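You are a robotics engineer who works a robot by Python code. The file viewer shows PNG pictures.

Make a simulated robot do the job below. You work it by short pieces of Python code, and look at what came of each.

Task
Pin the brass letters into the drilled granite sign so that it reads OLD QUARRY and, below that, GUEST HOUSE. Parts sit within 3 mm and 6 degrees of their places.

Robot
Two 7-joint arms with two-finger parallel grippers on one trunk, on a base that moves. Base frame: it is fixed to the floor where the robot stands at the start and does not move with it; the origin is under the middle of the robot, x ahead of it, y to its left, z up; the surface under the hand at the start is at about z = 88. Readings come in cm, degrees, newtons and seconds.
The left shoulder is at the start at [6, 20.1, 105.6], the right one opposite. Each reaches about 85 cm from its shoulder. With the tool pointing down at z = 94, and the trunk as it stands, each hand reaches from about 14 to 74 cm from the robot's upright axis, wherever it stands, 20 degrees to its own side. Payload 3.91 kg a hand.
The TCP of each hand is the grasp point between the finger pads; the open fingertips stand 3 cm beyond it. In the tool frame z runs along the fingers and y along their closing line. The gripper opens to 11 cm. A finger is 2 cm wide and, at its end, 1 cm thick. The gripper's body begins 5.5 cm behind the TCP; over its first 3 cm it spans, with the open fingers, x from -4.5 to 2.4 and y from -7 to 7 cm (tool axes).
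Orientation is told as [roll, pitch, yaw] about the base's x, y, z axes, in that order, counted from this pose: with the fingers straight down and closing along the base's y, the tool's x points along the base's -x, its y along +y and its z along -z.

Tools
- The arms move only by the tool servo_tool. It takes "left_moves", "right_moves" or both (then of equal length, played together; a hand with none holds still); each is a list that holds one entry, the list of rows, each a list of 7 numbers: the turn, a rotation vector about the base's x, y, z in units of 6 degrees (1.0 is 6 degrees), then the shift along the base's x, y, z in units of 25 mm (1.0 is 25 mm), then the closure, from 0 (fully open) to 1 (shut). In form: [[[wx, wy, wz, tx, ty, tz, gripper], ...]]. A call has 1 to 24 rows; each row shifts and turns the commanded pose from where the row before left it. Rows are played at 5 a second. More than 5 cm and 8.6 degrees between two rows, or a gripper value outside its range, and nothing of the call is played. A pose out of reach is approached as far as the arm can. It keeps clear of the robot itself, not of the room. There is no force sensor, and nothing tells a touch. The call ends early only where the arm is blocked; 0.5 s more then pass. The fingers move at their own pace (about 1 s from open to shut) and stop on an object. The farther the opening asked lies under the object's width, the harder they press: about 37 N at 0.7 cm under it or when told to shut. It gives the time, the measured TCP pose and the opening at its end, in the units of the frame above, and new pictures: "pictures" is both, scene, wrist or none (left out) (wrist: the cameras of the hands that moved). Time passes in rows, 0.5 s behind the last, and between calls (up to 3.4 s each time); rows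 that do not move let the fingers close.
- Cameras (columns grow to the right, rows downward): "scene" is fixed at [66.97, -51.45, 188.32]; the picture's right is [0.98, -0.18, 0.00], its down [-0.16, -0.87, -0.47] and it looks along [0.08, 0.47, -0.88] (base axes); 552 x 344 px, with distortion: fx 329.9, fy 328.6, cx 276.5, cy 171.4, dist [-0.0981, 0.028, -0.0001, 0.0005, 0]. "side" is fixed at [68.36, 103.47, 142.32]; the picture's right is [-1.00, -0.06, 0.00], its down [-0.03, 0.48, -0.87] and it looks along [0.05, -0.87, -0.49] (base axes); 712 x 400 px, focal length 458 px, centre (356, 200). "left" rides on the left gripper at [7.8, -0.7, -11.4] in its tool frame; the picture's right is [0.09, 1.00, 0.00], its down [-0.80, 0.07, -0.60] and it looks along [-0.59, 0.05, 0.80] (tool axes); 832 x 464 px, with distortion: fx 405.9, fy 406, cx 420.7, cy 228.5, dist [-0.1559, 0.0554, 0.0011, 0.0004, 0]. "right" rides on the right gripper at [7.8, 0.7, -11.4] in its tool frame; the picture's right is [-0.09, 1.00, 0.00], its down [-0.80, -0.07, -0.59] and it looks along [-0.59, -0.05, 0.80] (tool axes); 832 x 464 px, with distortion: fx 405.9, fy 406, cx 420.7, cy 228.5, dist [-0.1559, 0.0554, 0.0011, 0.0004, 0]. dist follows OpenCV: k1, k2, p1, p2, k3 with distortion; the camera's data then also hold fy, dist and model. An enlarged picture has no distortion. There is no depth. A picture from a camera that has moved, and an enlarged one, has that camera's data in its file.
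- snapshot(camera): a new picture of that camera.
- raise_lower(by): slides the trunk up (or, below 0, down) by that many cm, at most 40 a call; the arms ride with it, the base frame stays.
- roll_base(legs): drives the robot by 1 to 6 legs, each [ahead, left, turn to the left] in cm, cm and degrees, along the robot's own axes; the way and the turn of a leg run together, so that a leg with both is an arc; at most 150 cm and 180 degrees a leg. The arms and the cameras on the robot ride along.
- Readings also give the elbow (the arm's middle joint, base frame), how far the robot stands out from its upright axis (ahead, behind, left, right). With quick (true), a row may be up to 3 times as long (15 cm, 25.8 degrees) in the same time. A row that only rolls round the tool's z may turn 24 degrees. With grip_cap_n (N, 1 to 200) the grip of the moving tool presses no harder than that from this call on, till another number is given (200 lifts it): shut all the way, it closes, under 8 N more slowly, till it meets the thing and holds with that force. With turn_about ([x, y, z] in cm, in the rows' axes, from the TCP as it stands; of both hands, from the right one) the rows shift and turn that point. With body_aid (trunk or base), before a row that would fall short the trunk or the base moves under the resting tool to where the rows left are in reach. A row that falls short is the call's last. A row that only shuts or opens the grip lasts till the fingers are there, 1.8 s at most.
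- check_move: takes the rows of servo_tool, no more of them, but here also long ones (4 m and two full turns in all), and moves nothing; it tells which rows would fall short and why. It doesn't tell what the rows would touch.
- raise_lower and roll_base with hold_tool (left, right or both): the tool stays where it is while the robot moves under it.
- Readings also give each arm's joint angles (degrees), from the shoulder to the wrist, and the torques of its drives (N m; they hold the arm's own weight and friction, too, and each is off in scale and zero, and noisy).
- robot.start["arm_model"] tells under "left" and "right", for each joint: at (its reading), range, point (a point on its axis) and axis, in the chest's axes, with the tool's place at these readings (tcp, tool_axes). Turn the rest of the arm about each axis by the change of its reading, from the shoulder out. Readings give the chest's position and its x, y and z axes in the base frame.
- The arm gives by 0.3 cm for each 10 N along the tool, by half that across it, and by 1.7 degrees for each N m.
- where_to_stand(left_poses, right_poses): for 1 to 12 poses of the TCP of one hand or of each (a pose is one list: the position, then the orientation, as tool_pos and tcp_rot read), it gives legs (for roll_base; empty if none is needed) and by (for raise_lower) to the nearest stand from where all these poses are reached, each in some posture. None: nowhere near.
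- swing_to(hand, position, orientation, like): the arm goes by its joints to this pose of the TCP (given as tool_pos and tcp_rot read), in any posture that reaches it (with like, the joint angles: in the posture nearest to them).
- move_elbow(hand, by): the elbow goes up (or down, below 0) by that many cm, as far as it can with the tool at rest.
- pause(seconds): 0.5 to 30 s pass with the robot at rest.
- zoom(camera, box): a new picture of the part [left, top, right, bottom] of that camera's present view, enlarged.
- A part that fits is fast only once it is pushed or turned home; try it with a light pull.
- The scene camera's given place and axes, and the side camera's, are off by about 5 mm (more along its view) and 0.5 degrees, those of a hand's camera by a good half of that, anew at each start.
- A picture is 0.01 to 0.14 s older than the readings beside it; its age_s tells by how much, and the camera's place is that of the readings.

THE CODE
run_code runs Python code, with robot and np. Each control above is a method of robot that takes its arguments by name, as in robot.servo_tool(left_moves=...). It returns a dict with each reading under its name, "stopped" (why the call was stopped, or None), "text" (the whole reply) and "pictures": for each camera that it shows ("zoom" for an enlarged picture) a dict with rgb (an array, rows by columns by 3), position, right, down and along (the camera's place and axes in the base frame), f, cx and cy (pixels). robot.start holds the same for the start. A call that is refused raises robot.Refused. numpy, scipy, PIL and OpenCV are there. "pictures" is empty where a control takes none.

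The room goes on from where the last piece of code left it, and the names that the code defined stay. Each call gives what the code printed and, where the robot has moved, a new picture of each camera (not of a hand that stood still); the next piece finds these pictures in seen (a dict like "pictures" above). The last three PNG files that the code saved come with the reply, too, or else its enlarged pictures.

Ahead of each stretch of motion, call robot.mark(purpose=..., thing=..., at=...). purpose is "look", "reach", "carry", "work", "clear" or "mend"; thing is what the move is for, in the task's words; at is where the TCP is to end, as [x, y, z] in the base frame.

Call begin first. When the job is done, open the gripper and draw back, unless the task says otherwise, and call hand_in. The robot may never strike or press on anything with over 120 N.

Request:
begin()

```text
The code runs in /workdir/runs/start0.
t: 0.0
left_tool_pos: [45.83, 18.83, 115.2]
left_tcp_rot: [0.0, 0.1, 0.0]
left_width: 10.98
left_joint angles: [-15.6, 17.9, 1.2, 79.8, -19.6, 88.3, 18.3]
left_joint torques: [-4.23, -9.05, 2.29, -6.08, 0.05, 0.12, 0.0]
left_elbow: [15.79, 28.24, 136.94]
right_tool_pos: [43.31, -11.01, 121.06]
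right_tcp_rot: [0.0, 0.1, -0.1]
right_width: 10.99
right_joint angles: [-49.9, 21.5, -29.9, 72.8, -8.2, 95.7, 20.8]
right_joint torques: [-4.37, -4.53, 1.45, -7.07, 0.01, -0.04, -0.03]
right_elbow: [13.94, -22.2, 138.6]
trunk travel left (down, up): [-50.0, 9.0]
robot x, y, heading: [-0.02, 0.22, -0.1]
stands out: [50.6, 28.7, 35.7, 29.8]
chest position: [0.05, 0.09, 105.64]
chest axes: [[1.0, 0.0, -0.0017], [0.0, 1.0, -0.0003], [0.0017, 0.0003, 1.0]]
at 0 s; pictures: scene, right, left, side
```

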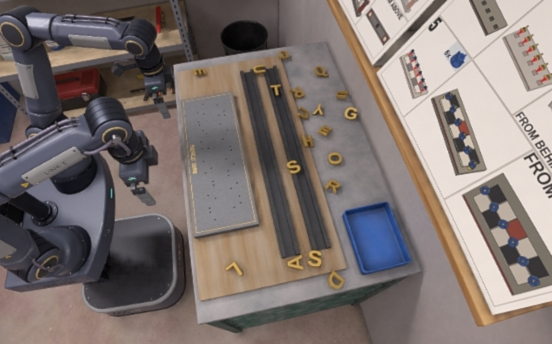

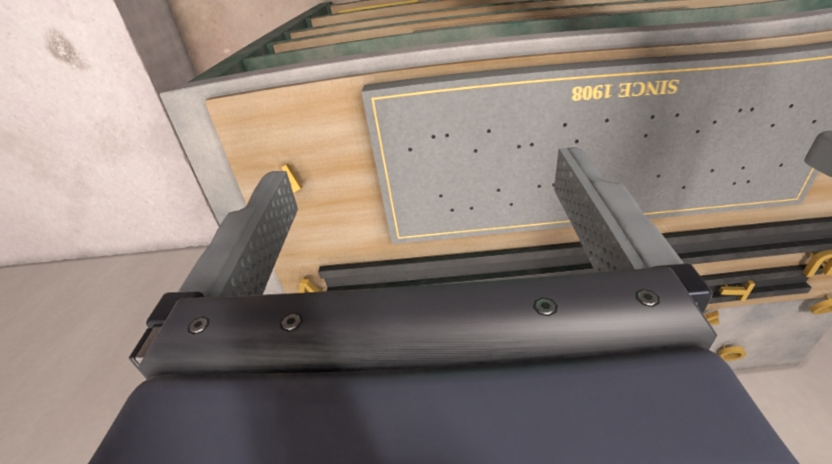

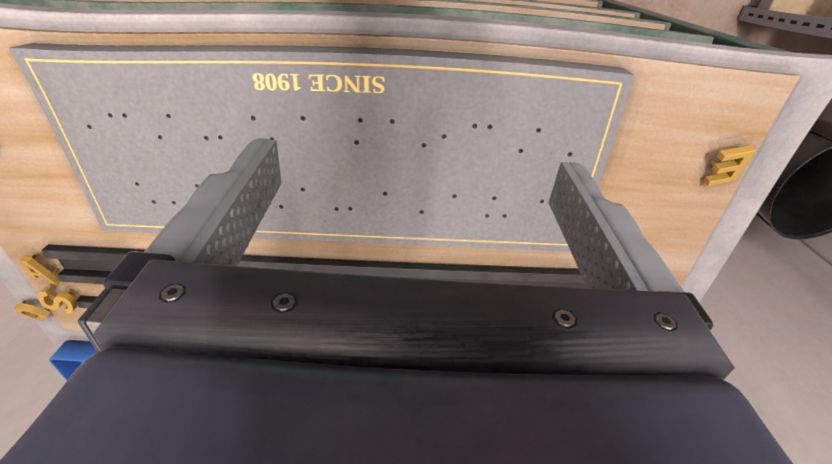

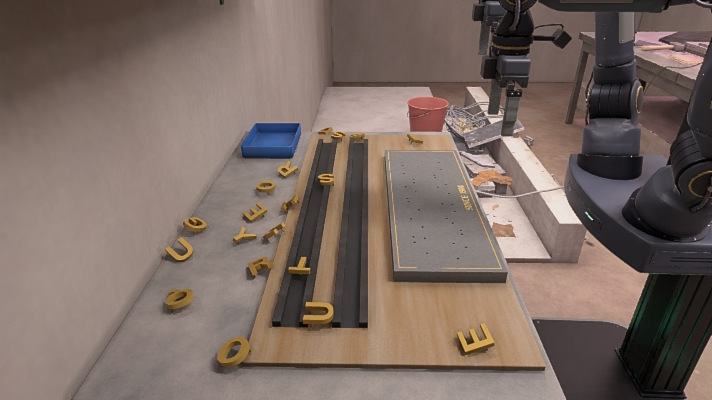

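```python
import numpy as np, cv2
from PIL import Image
print(robot.start.keys())
for k,v in robot.start['pictures'].items():
    print(k, {a:(b if a!='rgb' else b.shape) for a,b in v.items()})
print(robot.start['arm_model'])
z=robot.zoom(camera='scene',box=[170,30,390,180])
print({a:(b if a!='rgb' else b.shape) for a,b in z['pictures']['zoom'].items()})
z2=robot.zoom(camera='scene',box=[170,160,390,310])
```

```text
dict_keys(['stopped', 'text', 't', 'left_tool_pos', 'left_tcp_rot', 'left_width', 'left_joint angles', 'left_joint torques', 'left_elbow', 'right_tool_pos', 'right_tcp_rot', 'right_width', 'right_joint angles', 'right_joint torques', 'right_elbow', 'trunk travel left (down, up)', 'robot x, y, heading', 'stands out', 'chest position', 'chest axes', 'pictures', 'arm_model'])
scene {'position': array([ 66.97, -51.45, 188.32]), 'right': array([ 0.9839, -0.1785,  0.    ]), 'down': array([-0.1571, -0.8659, -0.4748]), 'along': array([ 0.0848,  0.4672, -0.8801]), 'f': 329.9, 'cx': 276.5, 'cy': 171.4, 'fy': 328.6, 'dist': array([-0.0981,  0.028 , -0.0001,  0.0005,  0.    ]), 'model': 'radial', 'age_s': 0.088, 'rgb': (344, 552, 3)}
right {'position': array([ 35.32, -10.22, 132.34]), 'right': array([8.730e-02, 9.962e-01, 8.000e-04]), 'down': array([ 0.8017, -0.0707,  0.5934]), 'along': array([ 0.5912, -0.0512, -0.8048]), 'f': 405.9, 'cx': 420.7, 'cy': 228.5, 'fy': 406.0, 'dist': array([-0.1559,  0.0554,  0.0011,  0.0004,  0.    ]), 'model': 'radial', 'age_s': 0.088, 'rgb': (464, 832, 3)}
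left {'position': array([ 38.17,  18.  , 126.52]), 'right': array([-8.770e-02,  9.961e-01, -2.000e-04]), 'down': array([0.8022, 0.0707, 0.5928]), 'along': array([ 0.5906,  0.0519, -0.8053]), 'f': 405.9, 'cx': 420.7, 'cy': 228.5, 'fy': 406.0, 'dist': array([-0.1559,  0.0554,  0.0011,  0.0004,  0.    ]), 'model': 'radial', 'age_s': 0.083, 'rgb': (464, 832, 3)}
side {'position': array([ 68.36, 103.47, 142.32]), 'right': array([-0.9983, -0.0588,  0.    ]), 'down': array([-0.0285,  0.4844, -0.8744]), 'along': array([ 0.0514, -0.8729, -0.4853]), 'f': 458.1, 'cx': 356.0, 'cy': 200.0, 'age_s': 0.092, 'rgb': (400, 712, 3)}
{'left': {'at': [-15.57, 17.94, 1.2, 79.78, -19.56, 88.34, 18.34], 'range': [[-129.0, 129.0], [-84.0, 118.0], [-147.0, 147.0], [2.0, 152.0], [-164.0, 164.0], [-115.0, 115.0], [-172.0, 172.0]], 'point': [[5.85, 14.6, -15.08], [5.82, 20.11, 0.04], [8.82, 22.63, 9.39], [15.8, 28.51, 31.22], [25.28, 25.37, 30.95], [45.41, 18.69, 30.39], [45.43, 18.7, 23.39]], 'axis': [[-0.0016, 0.3427, 0.9395], [0.2689, 0.905, -0.3296], [-0.2953, -0.2483, -0.9226], [0.2881, 0.8976, -0.3338], [-0.9489, 0.3145, 0.0268], [0.3146, 0.9492, 0.001], [-0.0024, -0.0003, 1.0]], 'slides': [False, False, False, False, False, False, False], 'tcp': [45.46, 18.7, 9.88], 'tool_axes': [[-1.0, -0.0001, -0.0024], [-0.0001, 1.0, 0.0003], [0.0024, 0.0003, -1.0]]}, 'right': {'at': [-49.95, 21.46, -29.89, 72.79, -8.2, 95.69, 20.84], 'range': [[-129.0, 129.0], [-84.0, 118.0], [-147.0, 147.0], [2.0, 152.0], [-164.0, 164.0], [-115.0, 115.0], [-172.0, 172.0]], 'point': [[5.85, -14.65, -15.09], [5.82, -20.17, 0.03], [8.19, -20.74, 9.87], [13.73, -22.07, 32.84], [23.01, -18.54, 33.85], [42.74, -11.03, 36.0], [42.75, -11.03, 29.0]], 'axis': [[0.0016, 0.3431, -0.9393], [-0.7658, 0.6044, 0.2195], [0.2338, -0.0563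, 0.9707], [-0.3655, 0.92, 0.1414], [0.9298, 0.3538, 0.1014], [-0.3556, 0.9346, -0.0004], [0.0023, 0.0004, -1.0]], 'slides': [False, False, False, False, False, False, False], 'tcp': [42.78, -11.03, 15.5], 'tool_axes': [[-1.0, 0.0001, -0.0023], [0.0001, 1.0, 0.0004], [0.0023, 0.0004, -1.0]]}}
{'position': array([ 66.97, -51.45, 188.32]), 'right': array([ 0.9839, -0.1785,  0.    ]), 'down': array([-0.1571, -0.8659, -0.4748]), 'along': array([ 0.0848,  0.4672, -0.8801]), 'f': 738.8, 'cx': 268.0, 'cy': 327.0, 'age_s': 0.088, 'rgb': (347, 552, 3)}
at 0 s; pictures: 002_zoom.png, 003_zoom.png
```

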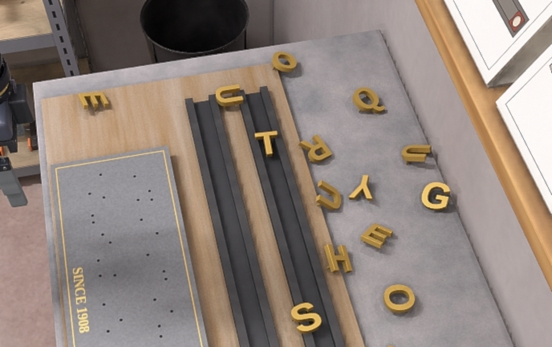

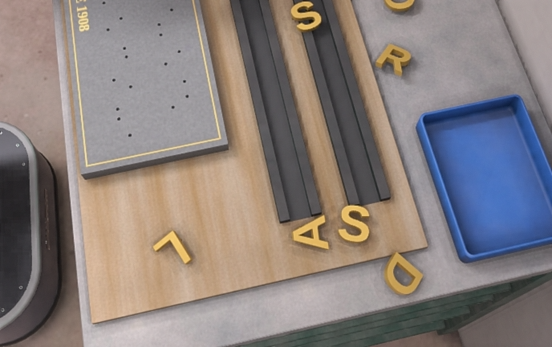

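```python
import os
print(os.listdir('.'))
def Z(cam,box):
    return robot.zoom(camera=cam,box=box)['pictures']['zoom']
def save(img,name):
    Image.fromarray(np.asarray(img).astype(np.uint8)).save(name)
a=Z('side',[150,250,290,380]); print(a['rgb'].shape,a['f'])
b=Z('side',[220,150,350,260]); print(b['rgb'].shape,b['f'])
c=Z('side',[420,300,540,380]); print(c['rgb'].shape,c['f'])
```

```text
['now.json', '.link', '.new', '.mark', '.shown', 'printed.txt', 'pics']
(400, 712, 3) 1409.7
(400, 712, 3) 1666.0
(400, 712, 3) 2290.7
at 0 s; pictures: 004_zoom.png, 005_zoom.png, 006_zoom.png
```

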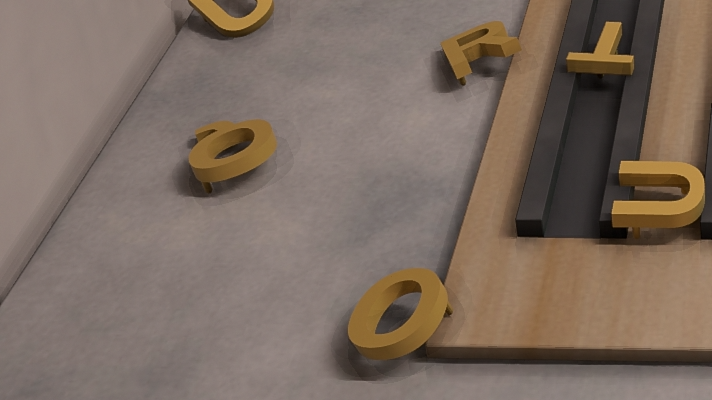

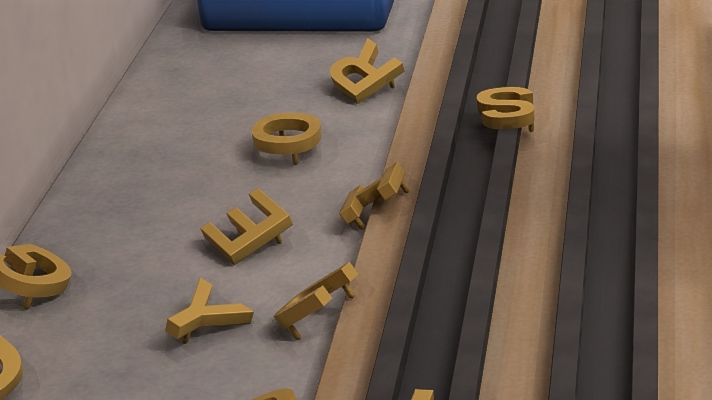

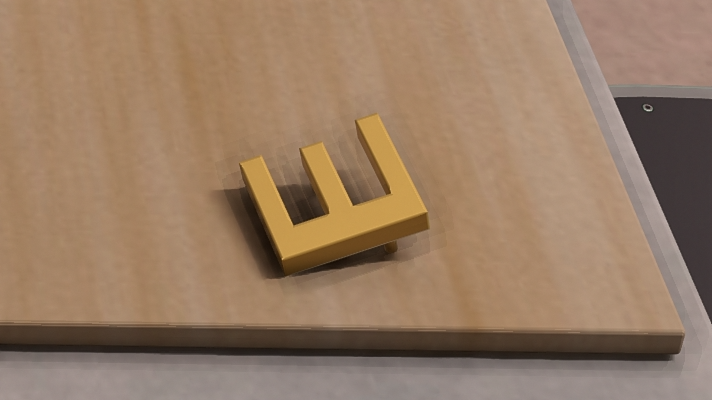

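```python
import time, pickle
SIZE={'scene':(552,344),'side':(712,400),'left':(832,464),'right':(832,464)}
def mosaic(cam,box,mag=6):
    W,H=SIZE[cam]
    tw,th=W/mag,H/mag
    x0,y0,x1,y1=box
    nx=int(np.ceil((x1-x0)/(tw*0.85)));ny=int(np.ceil((y1-y0)/(th*0.85)))
    tiles=[]
    for j in range(ny):
        for i in range(nx):
            cx_=x0+(i+.5)*(x1-x0)/nx; cy_=y0+(j+.5)*(y1-y0)/ny
            l=min(max(cx_-tw/2,0),W-tw); t=min(max(cy_-th/2,0),H-th)
            tiles.append(Z(cam,[float(l),float(t),float(l+tw),float(t+th)]))
    return tiles
t0=time.time()
T=Z('scene',[200,100,292,157.33]); print(time.time()-t0,T['f'],T['cx'],T['cy'],T['rgb'].shape)
T=Z('scene',[200,100,246,128.66]); print(time.time()-t0,T['f'],T['cx'],T['cy'],T['rgb'].shape)
T=Z('left',[400,100,538,177]); print(time.time()-t0,T['f'],T['cx'],T['cy'],T['rgb'].shape)
print(open('now.json').read()[:500]); print(os.listdir('pics')); print(os.cpu_count())
```

```text
0.7634825706481934 1960.2 459.5 430.4 (347, 552, 3)
1.284754991531372 3883.7 911.2 852.5 (347, 552, 3)
2.195672035217285 2318.0 131.3 755.8 (461, 832, 3)
{"scene": "pics/001_scene", "right": "pics/001_right", "left": "pics/001_left", "side": "pics/001_side"}
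['001_scene.png', '001_right.png', '007_zoom.json', '004_zoom.png', '008_zoom.png', '000_scene.png', '003_zoom.json', '005_zoom.png', '000_left.json', '001_right.json', '000_left.png', '002_zoom.json', '000_scene.json', '007_zoom.png', '001_side.png', '001_side.json', '008_zoom.json', '009_zoom.png', '000_right.png', '001_left.png', '001_left.json', '006_zoom.json', '006_zoom.png', '004_zoom.json', '000_side.json', '003_zoom.png', '009_zoom.json', '002_zoom.png', '005_zoom.json', '001_scene.json', '000_right.json', '000_side.png']
2
at 0 s; pictures: 007_zoom.png, 008_zoom.png, 009_zoom.png
```

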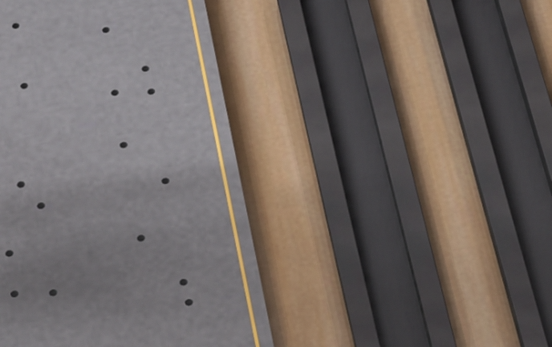

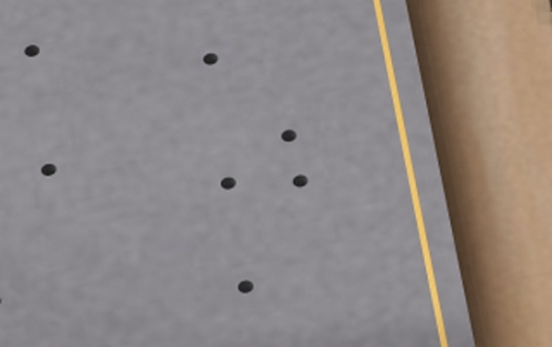

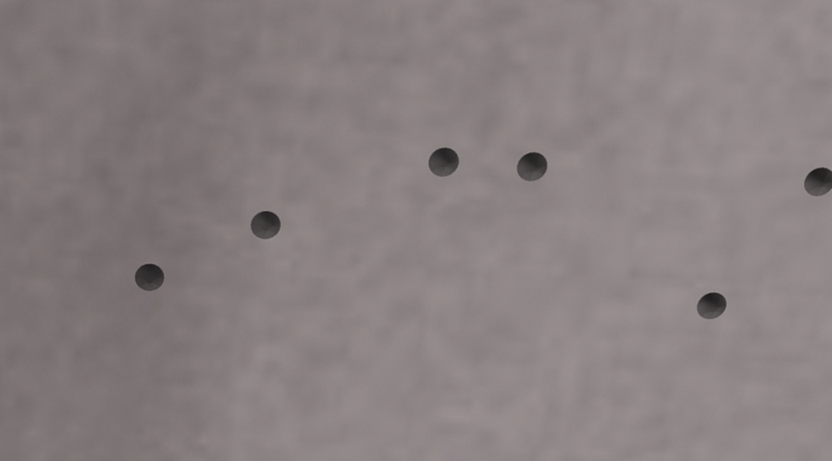

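```python
def stitch(tiles,F=None):
    F=F or float(np.median([t['f'] for t in tiles]))
    ext=[]
    for t in tiles:
        h,w=t['rgb'].shape[:2]; s=F/t['f']
        ext.append([(0-t['cx'])*s,(0-t['cy'])*s,(w-t['cx'])*s,(h-t['cy'])*s])
    ext=np.array(ext); x0,y0=np.floor(ext[:,:2].min(0)); x1,y1=np.ceil(ext[:,2:].max(0))
    W,H=int(x1-x0),int(y1-y0)
    acc=np.zeros((H,W,3),np.float32); wt=np.zeros((H,W),np.float32)
    for t in tiles:
        h,w=t['rgb'].shape[:2]; s=F/t['f']
        M=np.array([[s,0,-t['cx']*s-x0],[0,s,-t['cy']*s-y0]])
        yy,xx=np.mgrid[0:h,0:w]
        ww=np.minimum(np.minimum(xx,w-1-xx),np.minimum(yy,h-1-yy)).astype(np.float32)
        ww=np.clip(ww-1,0,40)**2
        im=cv2.warpAffine(t['rgb'].astype(np.float32),M,(W,H),flags=cv2.INTER_CUBIC)
        wv=cv2.warpAffine(ww,M,(W,H))
        acc+=im*wv[...,None]; wt+=wv
    out=np.clip(acc/np.maximum(wt,1e-6)[...,None],0,255).astype(np.uint8)
    t=tiles[0]
    return dict(rgb=out,f=F,cx=-x0,cy=-y0,position=np.array(t['position']),right=np.array(t['right']),down=np.array(t['down']),along=np.array(t['along']))
t0=time.time()
M0={}
M0['scene']=stitch(mosaic('scene',[170,40,385,305]),2000)
M0['side']=stitch(mosaic('side',[150,115,550,380]),2750)
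print(time.time()-t0,[m['rgb'].shape for m in M0.values()])
save(M0['scene']['rgb'],'m_scene.png');save(M0['side']['rgb'],'m_side.png')
```

```text
26.891088008880615 [(1745, 1486, 3), (1674, 2514, 3)]
at 0 s; pictures: m_scene.png
```

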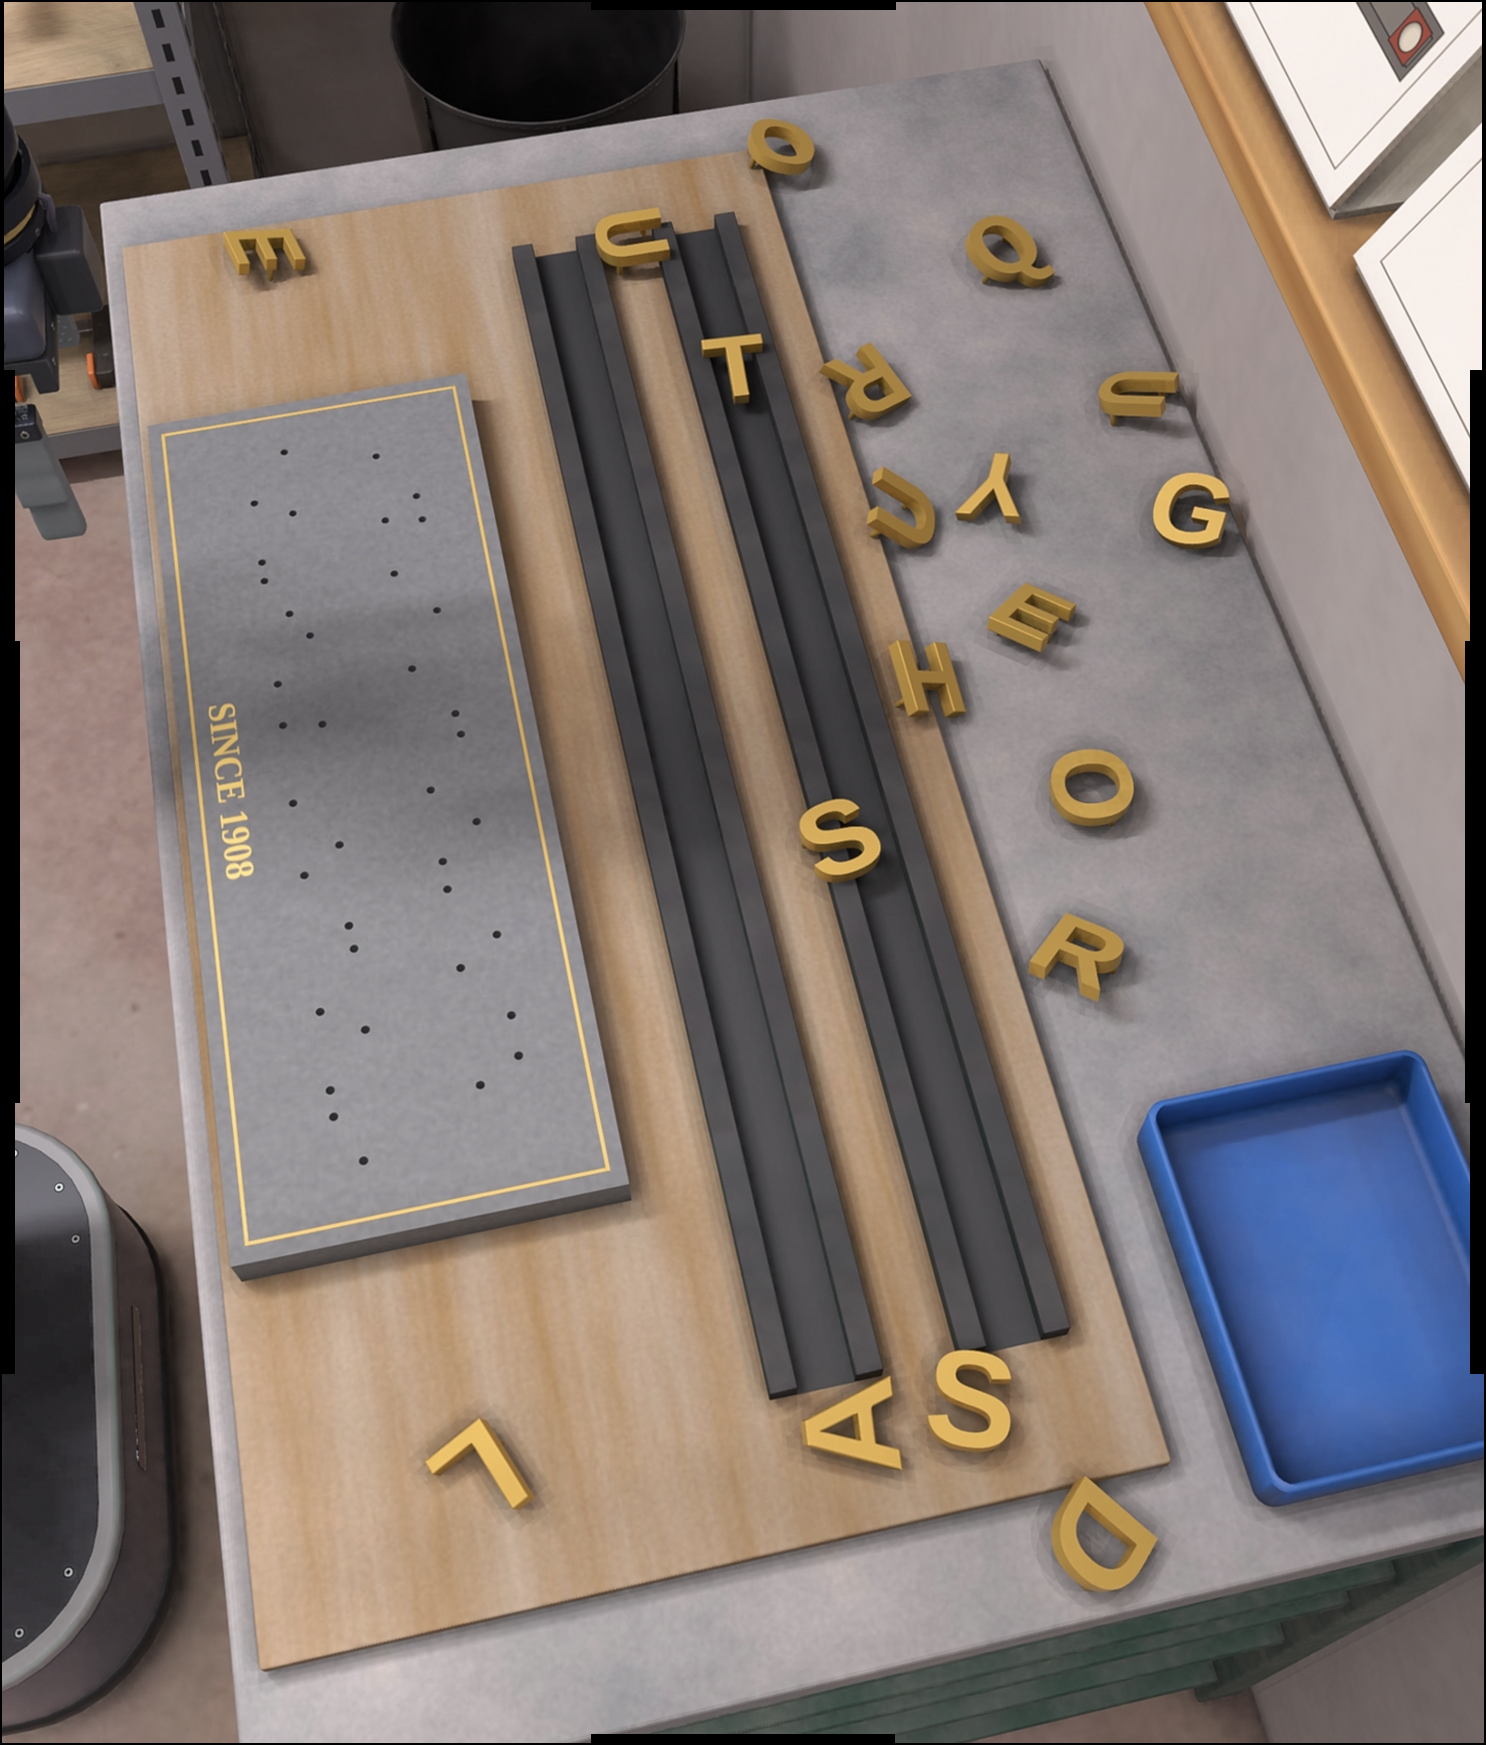

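View /workdir/runs/start0/m_side.png

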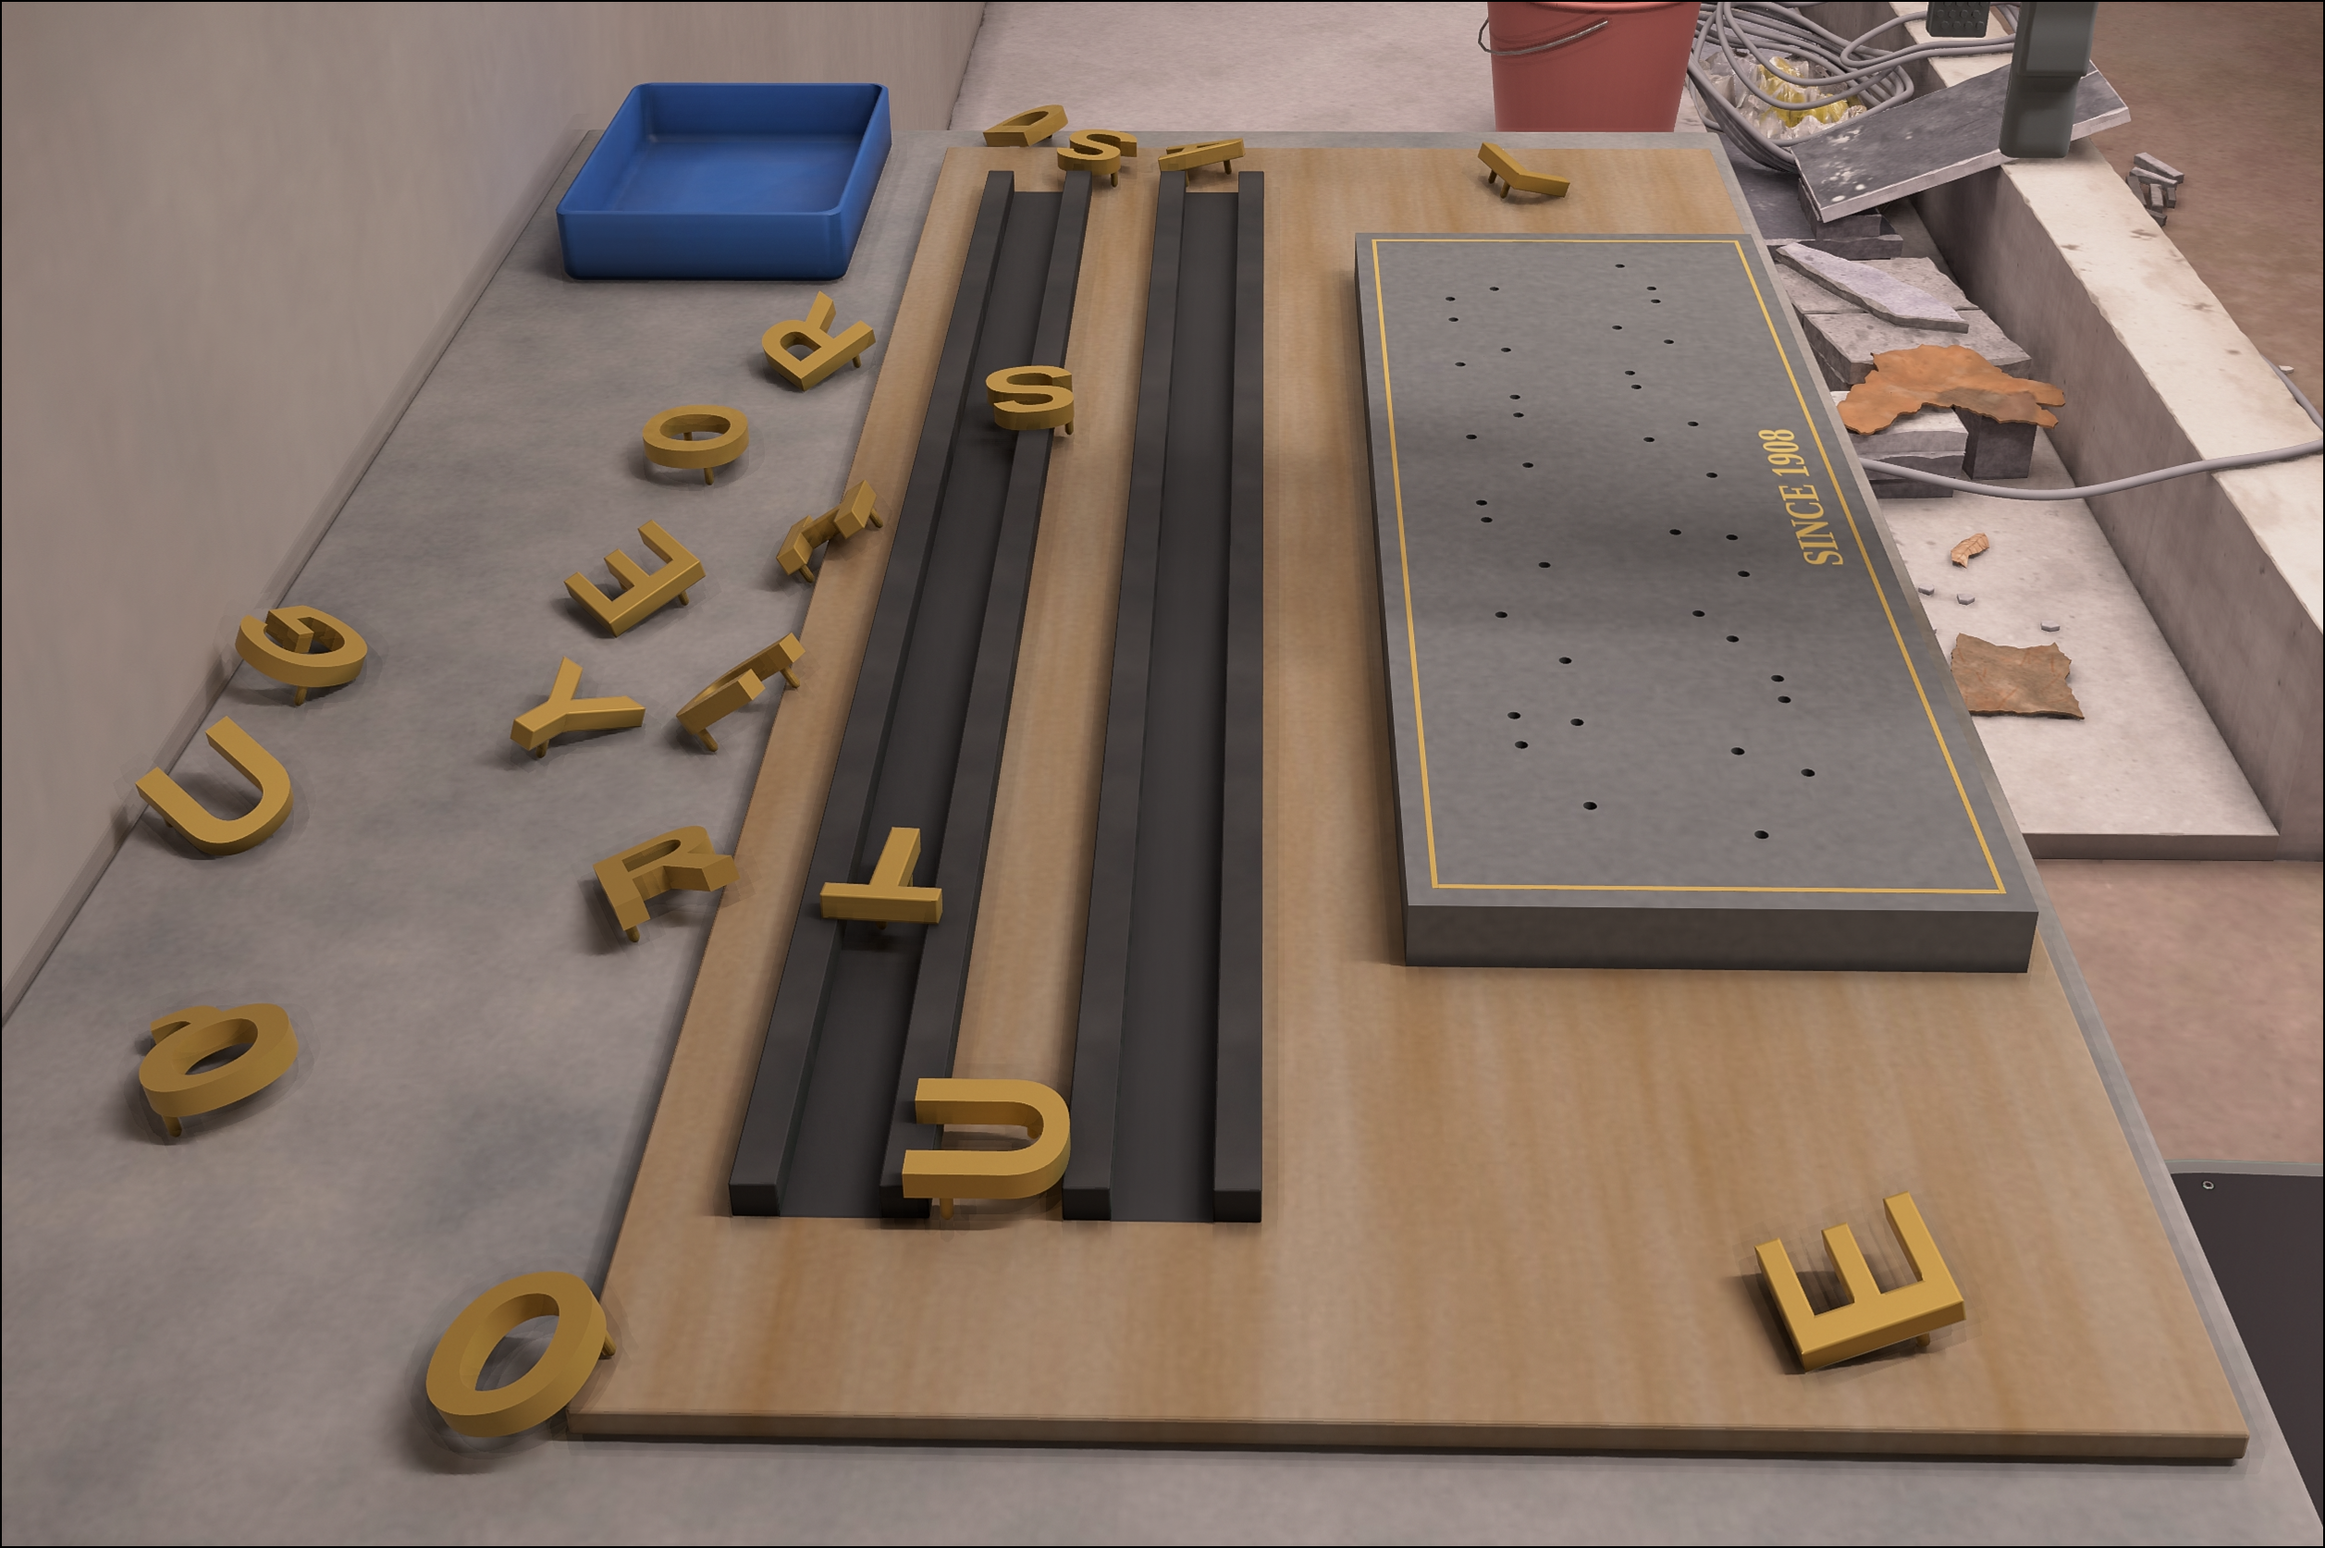

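```python
M0['left']=stitch(mosaic('left',[0,30,800,330]),2400)
M0['right']=stitch(mosaic('right',[250,60,832,380]),2400)
pickle.dump(M0,open('M0.pkl','wb'))
print([m['rgb'].shape for m in M0.values()])
for k in ['left','right']:
    im=M0[k]['rgb']; s=1900/im.shape[1]
    save(cv2.resize(im,None,fx=s,fy=s,interpolation=cv2.INTER_AREA),f'v_{k}.png'); print(s)
```

```text
[(1745, 1486, 3), (1674, 2514, 3), (2128, 5404, 3), (2225, 3898, 3)]
0.3515914137675796
0.4874294510005131
at 0 s; pictures: v_left.png, v_right.png
```

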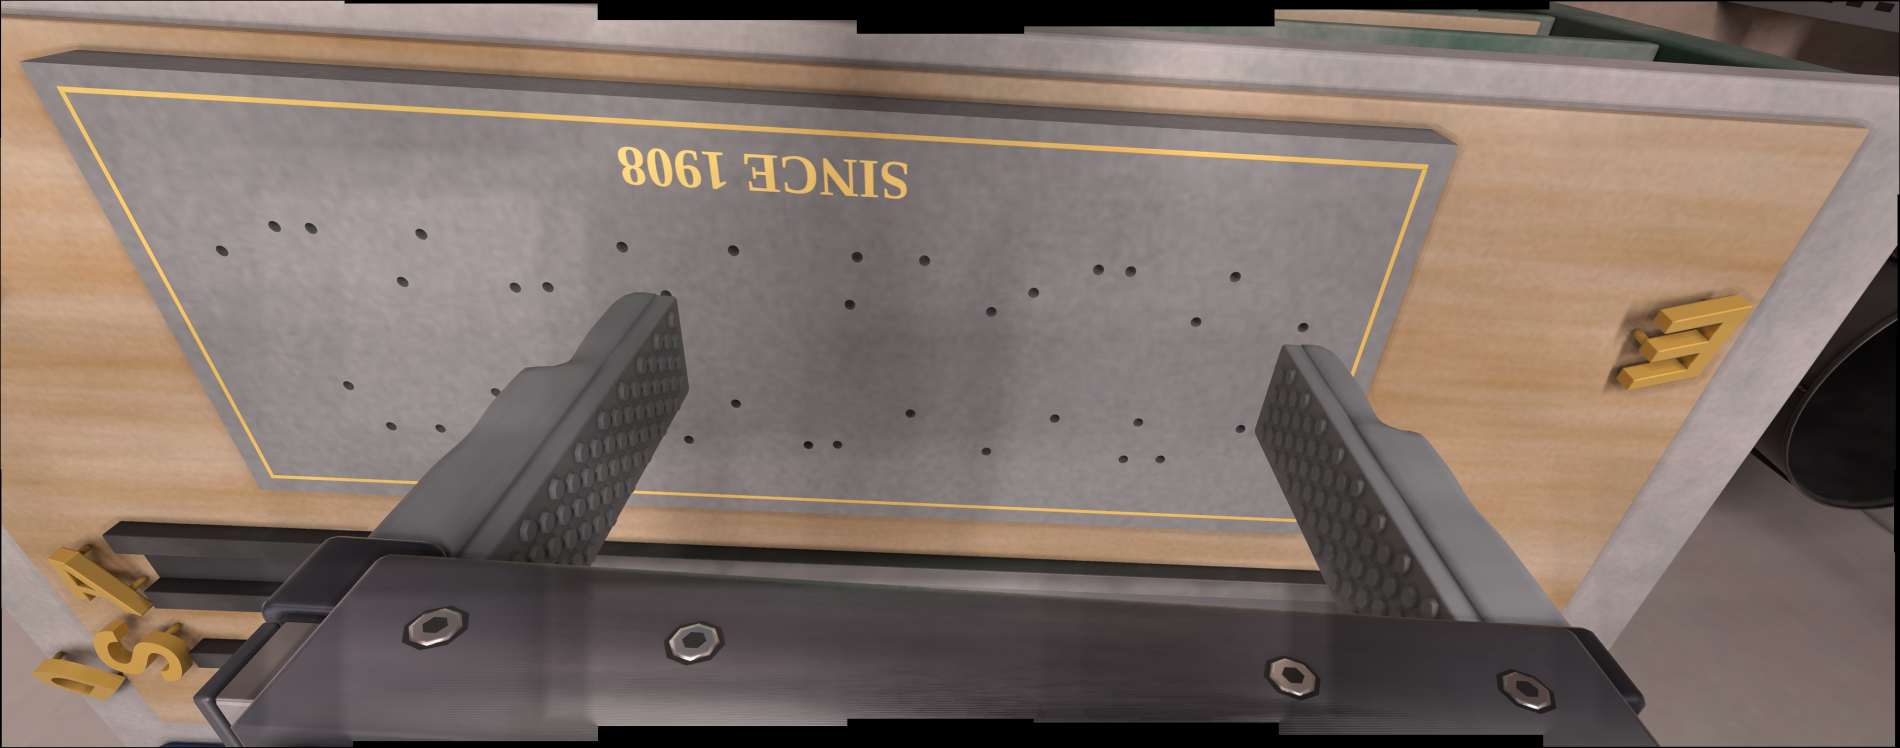

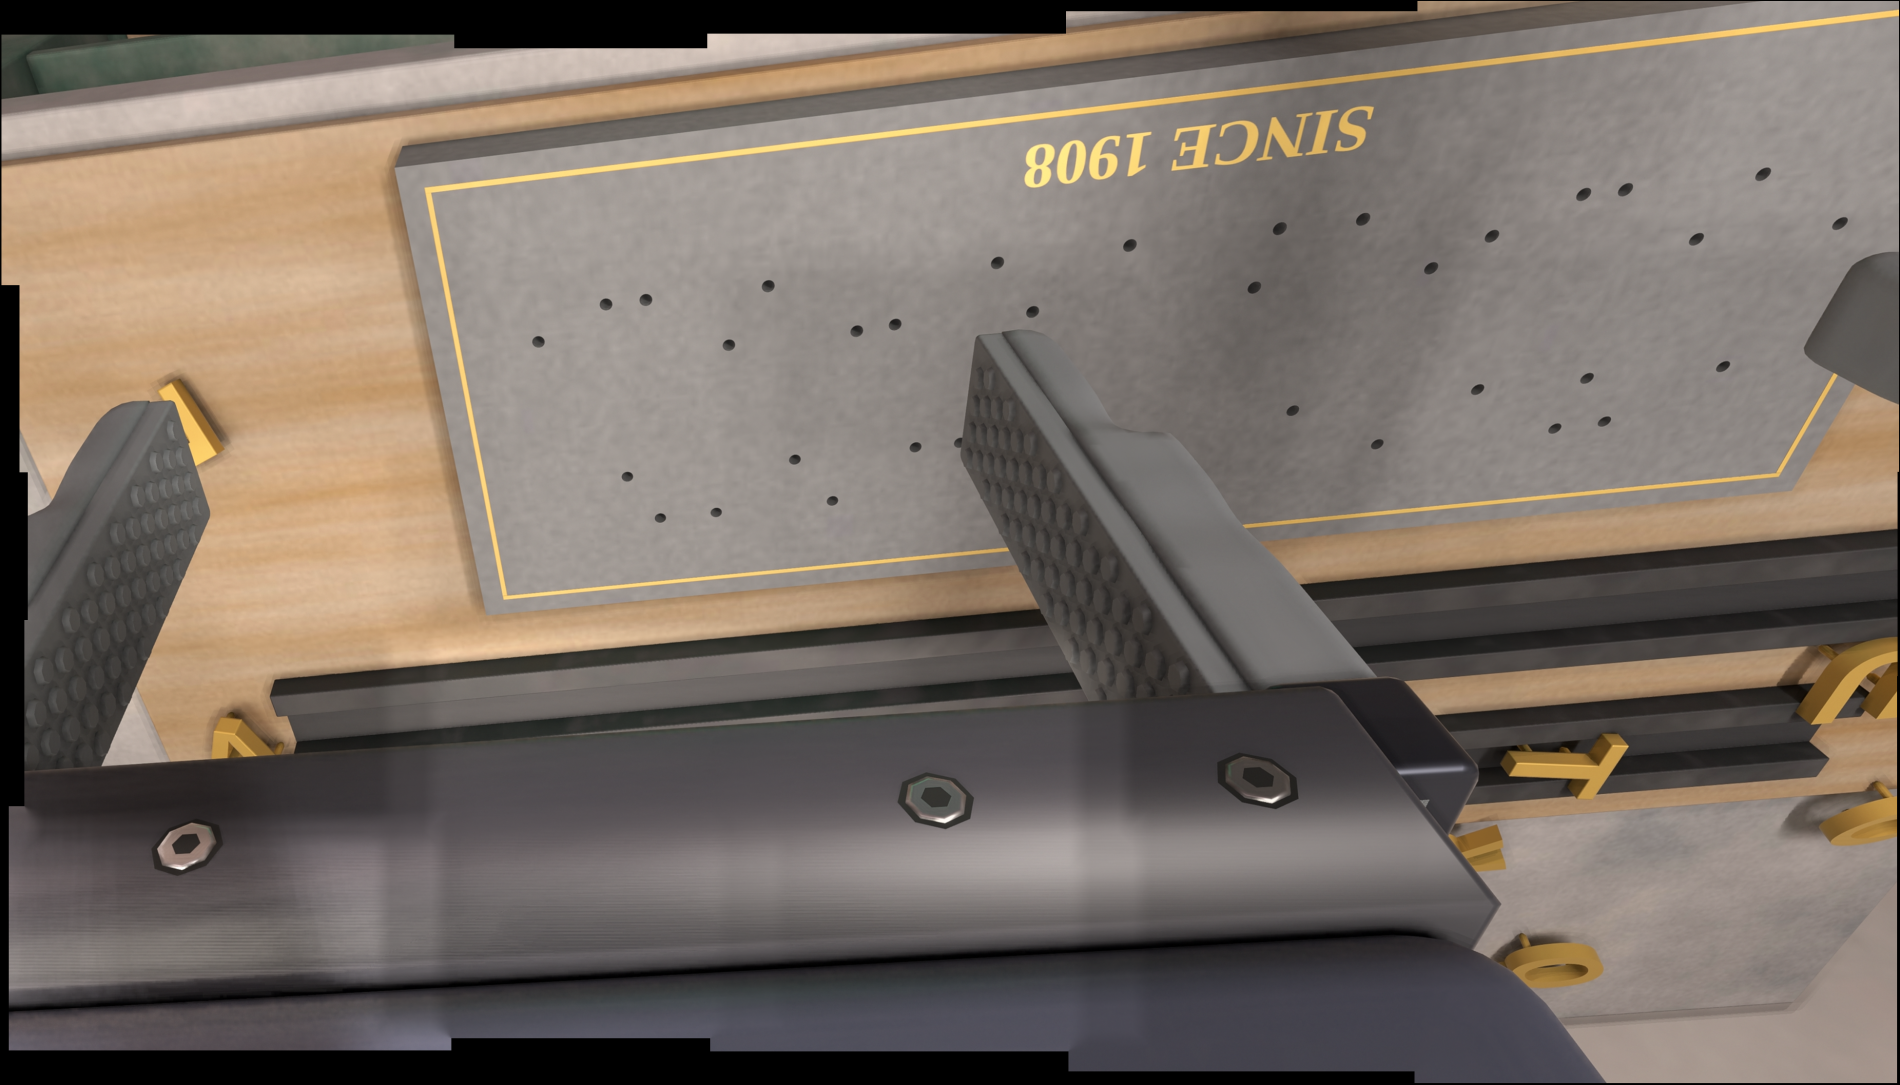

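```python
from scipy.spatial.transform import Rotation as Rot
from scipy.optimize import least_squares
from scipy import ndimage as ndi
def camR(c): 
    R=np.array([c['right'],c['down'],c['along']],float).T
    u,s,vt=np.linalg.svd(R); return u@vt
def mk(c,R=None,p=None):
    d=dict(c); d['R']=camR(c) if R is None else R; d['p']=np.array(c['position'],float) if p is None else p; return d
def proj(c,P):
    q=(np.asarray(P,float)-c['p'])@c['R']
    return np.stack([q[...,0]/q[...,2]*c['f']+c['cx'],q[...,1]/q[...,2]*c['f']+c['cy']],-1)
def ray(c,uv):
    uv=np.asarray(uv,float)
    d=np.stack([(uv[...,0]-c['cx'])/c['f'],(uv[...,1]-c['cy'])/c['f'],np.ones(uv.shape[:-1])],-1)@c['R'].T
    return d/np.linalg.norm(d,axis=-1,keepdims=True)
def onz(c,uv,z):
    d=ray(c,uv); return c['p']+d*((z-c['p'][2])/d[...,2])[...,None]
def tri(obs):
    A=np.zeros((3,3));b=np.zeros(3)
    for c,uv in obs:
        d=ray(c,uv);Mx=np.eye(3)-np.outer(d,d);A+=Mx;b+=Mx@c['p']
    return np.linalg.solve(A,b)
C={k:mk(v) for k,v in M0.items()}
k=2514/2355
for a,b in [((284,452),(1784*k,845*k)),((363,1160),(1640*k,269*k)),((376,456),(1610*k,816*k))]:
    print(tri([(C['scene'],a),(C['side'],b)]))
print(tri([(C['left'],np.array([1302,327])/.35159),(C['right'],np.array([1840,223])/.48743)]))
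print(tri([(C['left'],np.array([222,251])/.35159),(C['right'],np.array([538,342])/.48743)]))
```

```text
[53.73631787 33.46303504 91.62904903]
[ 54.39485313 -13.5567      91.79850544]
[59.31867224 32.12568989 91.61583797]
[54.01144699 33.97235921 91.10102199]
[ 54.20435516 -13.02874054  91.88861956]
at 0 s; pictures: none, as the robot has not moved
```

```python
def ortho(c,z,x0,x1,y0,y1,res):
    # picture as the robot sees it: up = +x, right = -y
    ys=np.arange(y1,y0,-res); xs=np.arange(x1,x0,-res)
    Y,X=np.meshgrid(ys,xs)
    uv=proj(c,np.stack([X,Y,np.full_like(X,z)],-1)).astype(np.float32)
    return cv2.remap(c['rgb'],uv[...,0],uv[...,1],cv2.INTER_CUBIC)
def find_holes(c,z=91.6,box=(49,64,-16,36),res=0.02):
    x0,x1,y0,y1=box
    im=ortho(c,z,x0,x1,y0,y1,res).astype(np.float32).mean(2)
    bg=cv2.medianBlur(im.astype(np.uint8),61).astype(np.float32)
    r=im/np.maximum(bg,1)
    m=(r<0.8)
    lab,n=ndi.label(m); out=[]
    for i,s in enumerate(ndi.find_objects(lab)):
        mm=lab[s]==i+1; A=mm.sum()*res*res
        h,w=mm.shape
        if 0.08<A<0.3 and 0.75<h/w<1.33 and mm.sum()/(h*w)>0.68:
            mm=ndi.binary_fill_holes(mm)
            cy,cx=ndi.center_of_mass(mm); cy+=s[0].start; cx+=s[1].start
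            P=np.array([x1-cy*res,y1-cx*res,z])
            out.append((P,proj(c,P),2*np.sqrt(A/np.pi)))
    return out
HD={k:find_holes(C[k]) for k in C}
for k in HD: print(k,len(HD[k]),np.median([h[2] for h in HD[k]]))
H0=np.array([h[0] for h in HD['scene']])
order=np.lexsort((-H0[:,1],H0[:,0]<57)); H0=H0[order]
print(np.round(H0[:,:2],2).tolist())
```

```text
scene 38 0.48821147341538634
side 38 0.4824398291783005
left 34 0.4787307364817192
right 33 0.47391925018011527
[[59.45, 32.13], [61.58, 28.6], [59.53, 27.08], [61.75, 26.76], [59.67, 23.01], [61.89, 19.9], [60.02, 16.03], [62.15, 12.51], [62.31, 11.07], [60.21, 7.69], [62.51, 5.21], [60.38, 3.03], [60.44, 1.27], [62.76, -1.95], [60.61, -3.59], [62.93, -6.82], [63.01, -9.18], [60.85, -10.46], [53.89, 33.47], [51.81, 29.79], [54.06, 28.61], [51.97, 25.24], [52.02, 23.84], [53.31, 21.19], [54.38, 19.43], [52.28, 16.35], [52.37, 13.46], [54.59, 13.15], [52.55, 8.21], [54.88, 5.09], [52.82, 3.52], [54.95, -0.0], [55.1, -1.43], [53.01, -4.82], [55.27, -6.27], [53.16, -9.36], [53.22, -10.86], [54.51, -13.51]]
at 0 s; pictures: none, as the robot has not moved
```

```python
def match(k):
    P=np.array([h[0] for h in HD[k]]); uv=np.array([h[1] for h in HD[k]])
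    best=None
    for i in range(len(P)):
        for j in range(38):
            d=H0[j]-P[i]
            if np.linalg.norm(d)<1.6:
                D=np.linalg.norm(P[:,None]+d-H0[None],axis=2); sc=np.minimum(D.min(1),1).sum()
                if best is None or sc<best[0]: best=(sc,D)
    D=best[1]; idx=D.argmin(1); ok=D.min(1)<0.7
    return idx[ok],uv[ok]
OBS={k:match(k) for k in C}
for k in OBS: print(k,len(OBS[k][0]),len(set(OBS[k][0])))
names=['scene','side','left','right']
sig={'scene':(.5,.5),'side':(.5,.5),'left':(.2,.25),'right':(.2,.25)}
def unpack(x):
    cams={}
    for i,k in enumerate(names):
        v=x[6*i:6*i+6]
        cams[k]=mk(M0[k],Rot.from_rotvec(np.radians(v[3:])).as_matrix()@camR(M0[k]),np.array(M0[k]['position'])+v[:3])
    H=np.c_[x[25:].reshape(-1,2),np.full(38,x[24])]
    return cams,H
def res(x):
    cams,H=unpack(x); r=[]
    for i,k in enumerate(names):
        idx,uv=OBS[k]
        r.append(((proj(cams[k],H[idx])-uv)/(0.4 if i<2 else 0.8)).ravel())
        r.append(x[6*i:6*i+3]/sig[k][0]); r.append(x[6*i+3:6*i+6]/sig[k][1])
    return np.concatenate(r)
x0=np.r_[np.zeros(24),91.6,H0[:,:2].ravel()]
s=least_squares(res,x0,loss='soft_l1')
CB,HB=unpack(s.x)
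print(np.round(s.x[:24].reshape(4,6),2),s.x[24])
for k in names:
    idx,uv=OBS[k]; e=proj(CB[k],HB[idx])-uv; print(k,e.std(0),np.abs(e).max())
print(np.round(HB[:,:2],2).tolist())
```

```text
scene 38 38
side 38 38
left 34 34
right 33 33
[[-0.08  0.06 -0.72  0.31  0.1  -0.12]
 [-0.02  0.02 -0.16  0.1  -0.36 -0.09]
 [ 0.2   0.17 -0.07  0.    0.05  0.  ]
 [-0.16 -0.2   0.23  0.18  0.01  0.17]] 91.53542418085608
scene [0.04627744 0.07927488] 0.3228204080418209
side [0.04270447 0.03854779] 0.1905531106556282
left [0.2375391  0.18824994] 1.2881935947580132
right [0.15302832 0.08832173] 0.6952159779114027
[[59.39, 32.57], [61.51, 29.03], [59.45, 27.51], [61.67, 27.18], [59.59, 23.43], [61.8, 20.3], [59.92, 16.45], [62.04, 12.91], [62.19, 11.48], [60.1, 8.1], [62.39, 5.61], [60.26, 3.44], [60.32, 1.67], [62.63, -1.56], [60.47, -3.2], [62.79, -6.41], [62.87, -8.76], [60.71, -10.04], [53.83, 33.94], [51.75, 30.26], [53.99, 29.06], [51.91, 25.69], [51.95, 24.29], [53.24, 21.62], [54.3, 19.86], [52.2, 16.78], [52.3, 13.9], [54.51, 13.57], [52.47, 8.65], [54.78, 5.52], [52.73, 3.95], [54.85, 0.42], [55.0, -1.01], [52.9, -4.39], [55.16, -5.85], [53.06, -8.92], [53.1, -10.41], [54.4, -13.07]]
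at 0 s; pictures: none, as the robot has not moved
```

```python
import subprocess,importlib
for m in ['matplotlib','fontTools','skimage','shapely','numba','freetype','torch']:
    try: importlib.import_module(m); print(m,'ok')
    except Exception as e: print(m,'no')
try:
    print(subprocess.run('fc-list | head -40; ls /usr/share/fonts',shell=True,capture_output=True,text=True).stdout)
except Exception as e: print(e)
```

```text
matplotlib no
fontTools no
skimage no
shapely no
numba no
freetype no
torch no
at 0 s; pictures: none, as the robot has not moved
```

```python
k=2514/2355
LUV={'E1':((265,252),(1880,1300)),'U1':((632,237),(1000,1152)),'O1':((781,147),(522,1370)),'T':((733,365),(895,890)),
'Q':((1008,252),(222,1072)),'R1':((866,383),(672,885)),'U2':((1138,393),(218,795)),'U3':((902,508),(750,692)),
'Y':((992,490),(582,717)),'G':((1191,510),(305,652)),'E2':((1032,615),(642,585)),'H':((927,678),(838,535)),
'O2':((1092,787),(704,440)),'S1':((840,840),(1043,402)),'R2':((1077,955),(828,345)),'L':((480,1462),(1542,170)),
'A':((853,1422),(1217,157)),'S2':((970,1400),(1111,154)),'D':((1102,1533),(1038,126))}
LP={}
for n,(a,b) in LUV.items():
    LP[n]=tri([(CB['scene'],a),(CB['side'],np.array(b)*k)]); print(n,np.round(LP[n],1))
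def crop(c,P,half,out=400):
    # virtual camera with same axes, window of +-half cm round P
    uv=proj(c,P); d=(np.asarray(P)-c['p'])@c['R'][:,2]; hp=half/d*c['f']; s=out/(2*hp)
    Mx=np.array([[s,0,out/2-uv[0]*s],[0,s,out/2-uv[1]*s]])
    im=c['rgb']
    if s<0.7: 
        im=cv2.GaussianBlur(im,(0,0),0.4/s)
    im=cv2.warpAffine(im,Mx,(out,out),flags=cv2.INTER_CUBIC)
    d=dict(c); d.update(rgb=im,f=c['f']*s,cx=c['cx']*s+Mx[0,2],cy=c['cy']*s+Mx[1,2]); return d
def sheet(ims,ncol):
    h,w=ims[0].shape[:2]
    while len(ims)%ncol: ims=ims+[np.zeros_like(ims[0])]
    return np.vstack([np.hstack(ims[i:i+ncol]) for i in range(0,len(ims),ncol)])
def label(im,t):
    im=im.copy(); cv2.putText(im,t,(5,22),cv2.FONT_HERSHEY_SIMPLEX,0.7,(255,255,255),2); return im
LN=list(LUV)
CR={n:{k:crop(CB[k],LP[n],4,400) for k in ['scene','side']} for n in LN}
for j,grp in enumerate([LN[:6],LN[6:12],LN[12:]]):
    save(sheet([label(CR[n][k]['rgb'],n) for n in grp for k in ['scene','side']],4),f'sh{j}.png')
```

```text
E1 [53.7 52.5 90.2]
U1 [77.9 48.7 90.8]
O1 [89.5 56.4 89.8]
T [82.7 36.6 90.7]
Q [102.6  44.5  89. ]
R1 [90.9 34.8 89.2]
U2 [108.   30.7  89.4]
U3 [90.6 23.9 89.9]
Y [96.7 24.8 89.2]
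G [108.5  21.   89.3]
E2 [96.9 15.1 89.2]
H [89.5 11.5 89.7]
O2 [97.2  2.7 89.3]
S1 [82.1  1.2 90.8]
R2 [93.5 -7.4 89.3]
L [ 58.3 -28.8  90.4]
A [ 76.1 -30.2  90.4]
S2 [ 81.9 -30.2  90.5]
D [ 86.8 -37.1  89.4]
at 0 s; pictures: sh0.png, sh1.png, sh2.png
```

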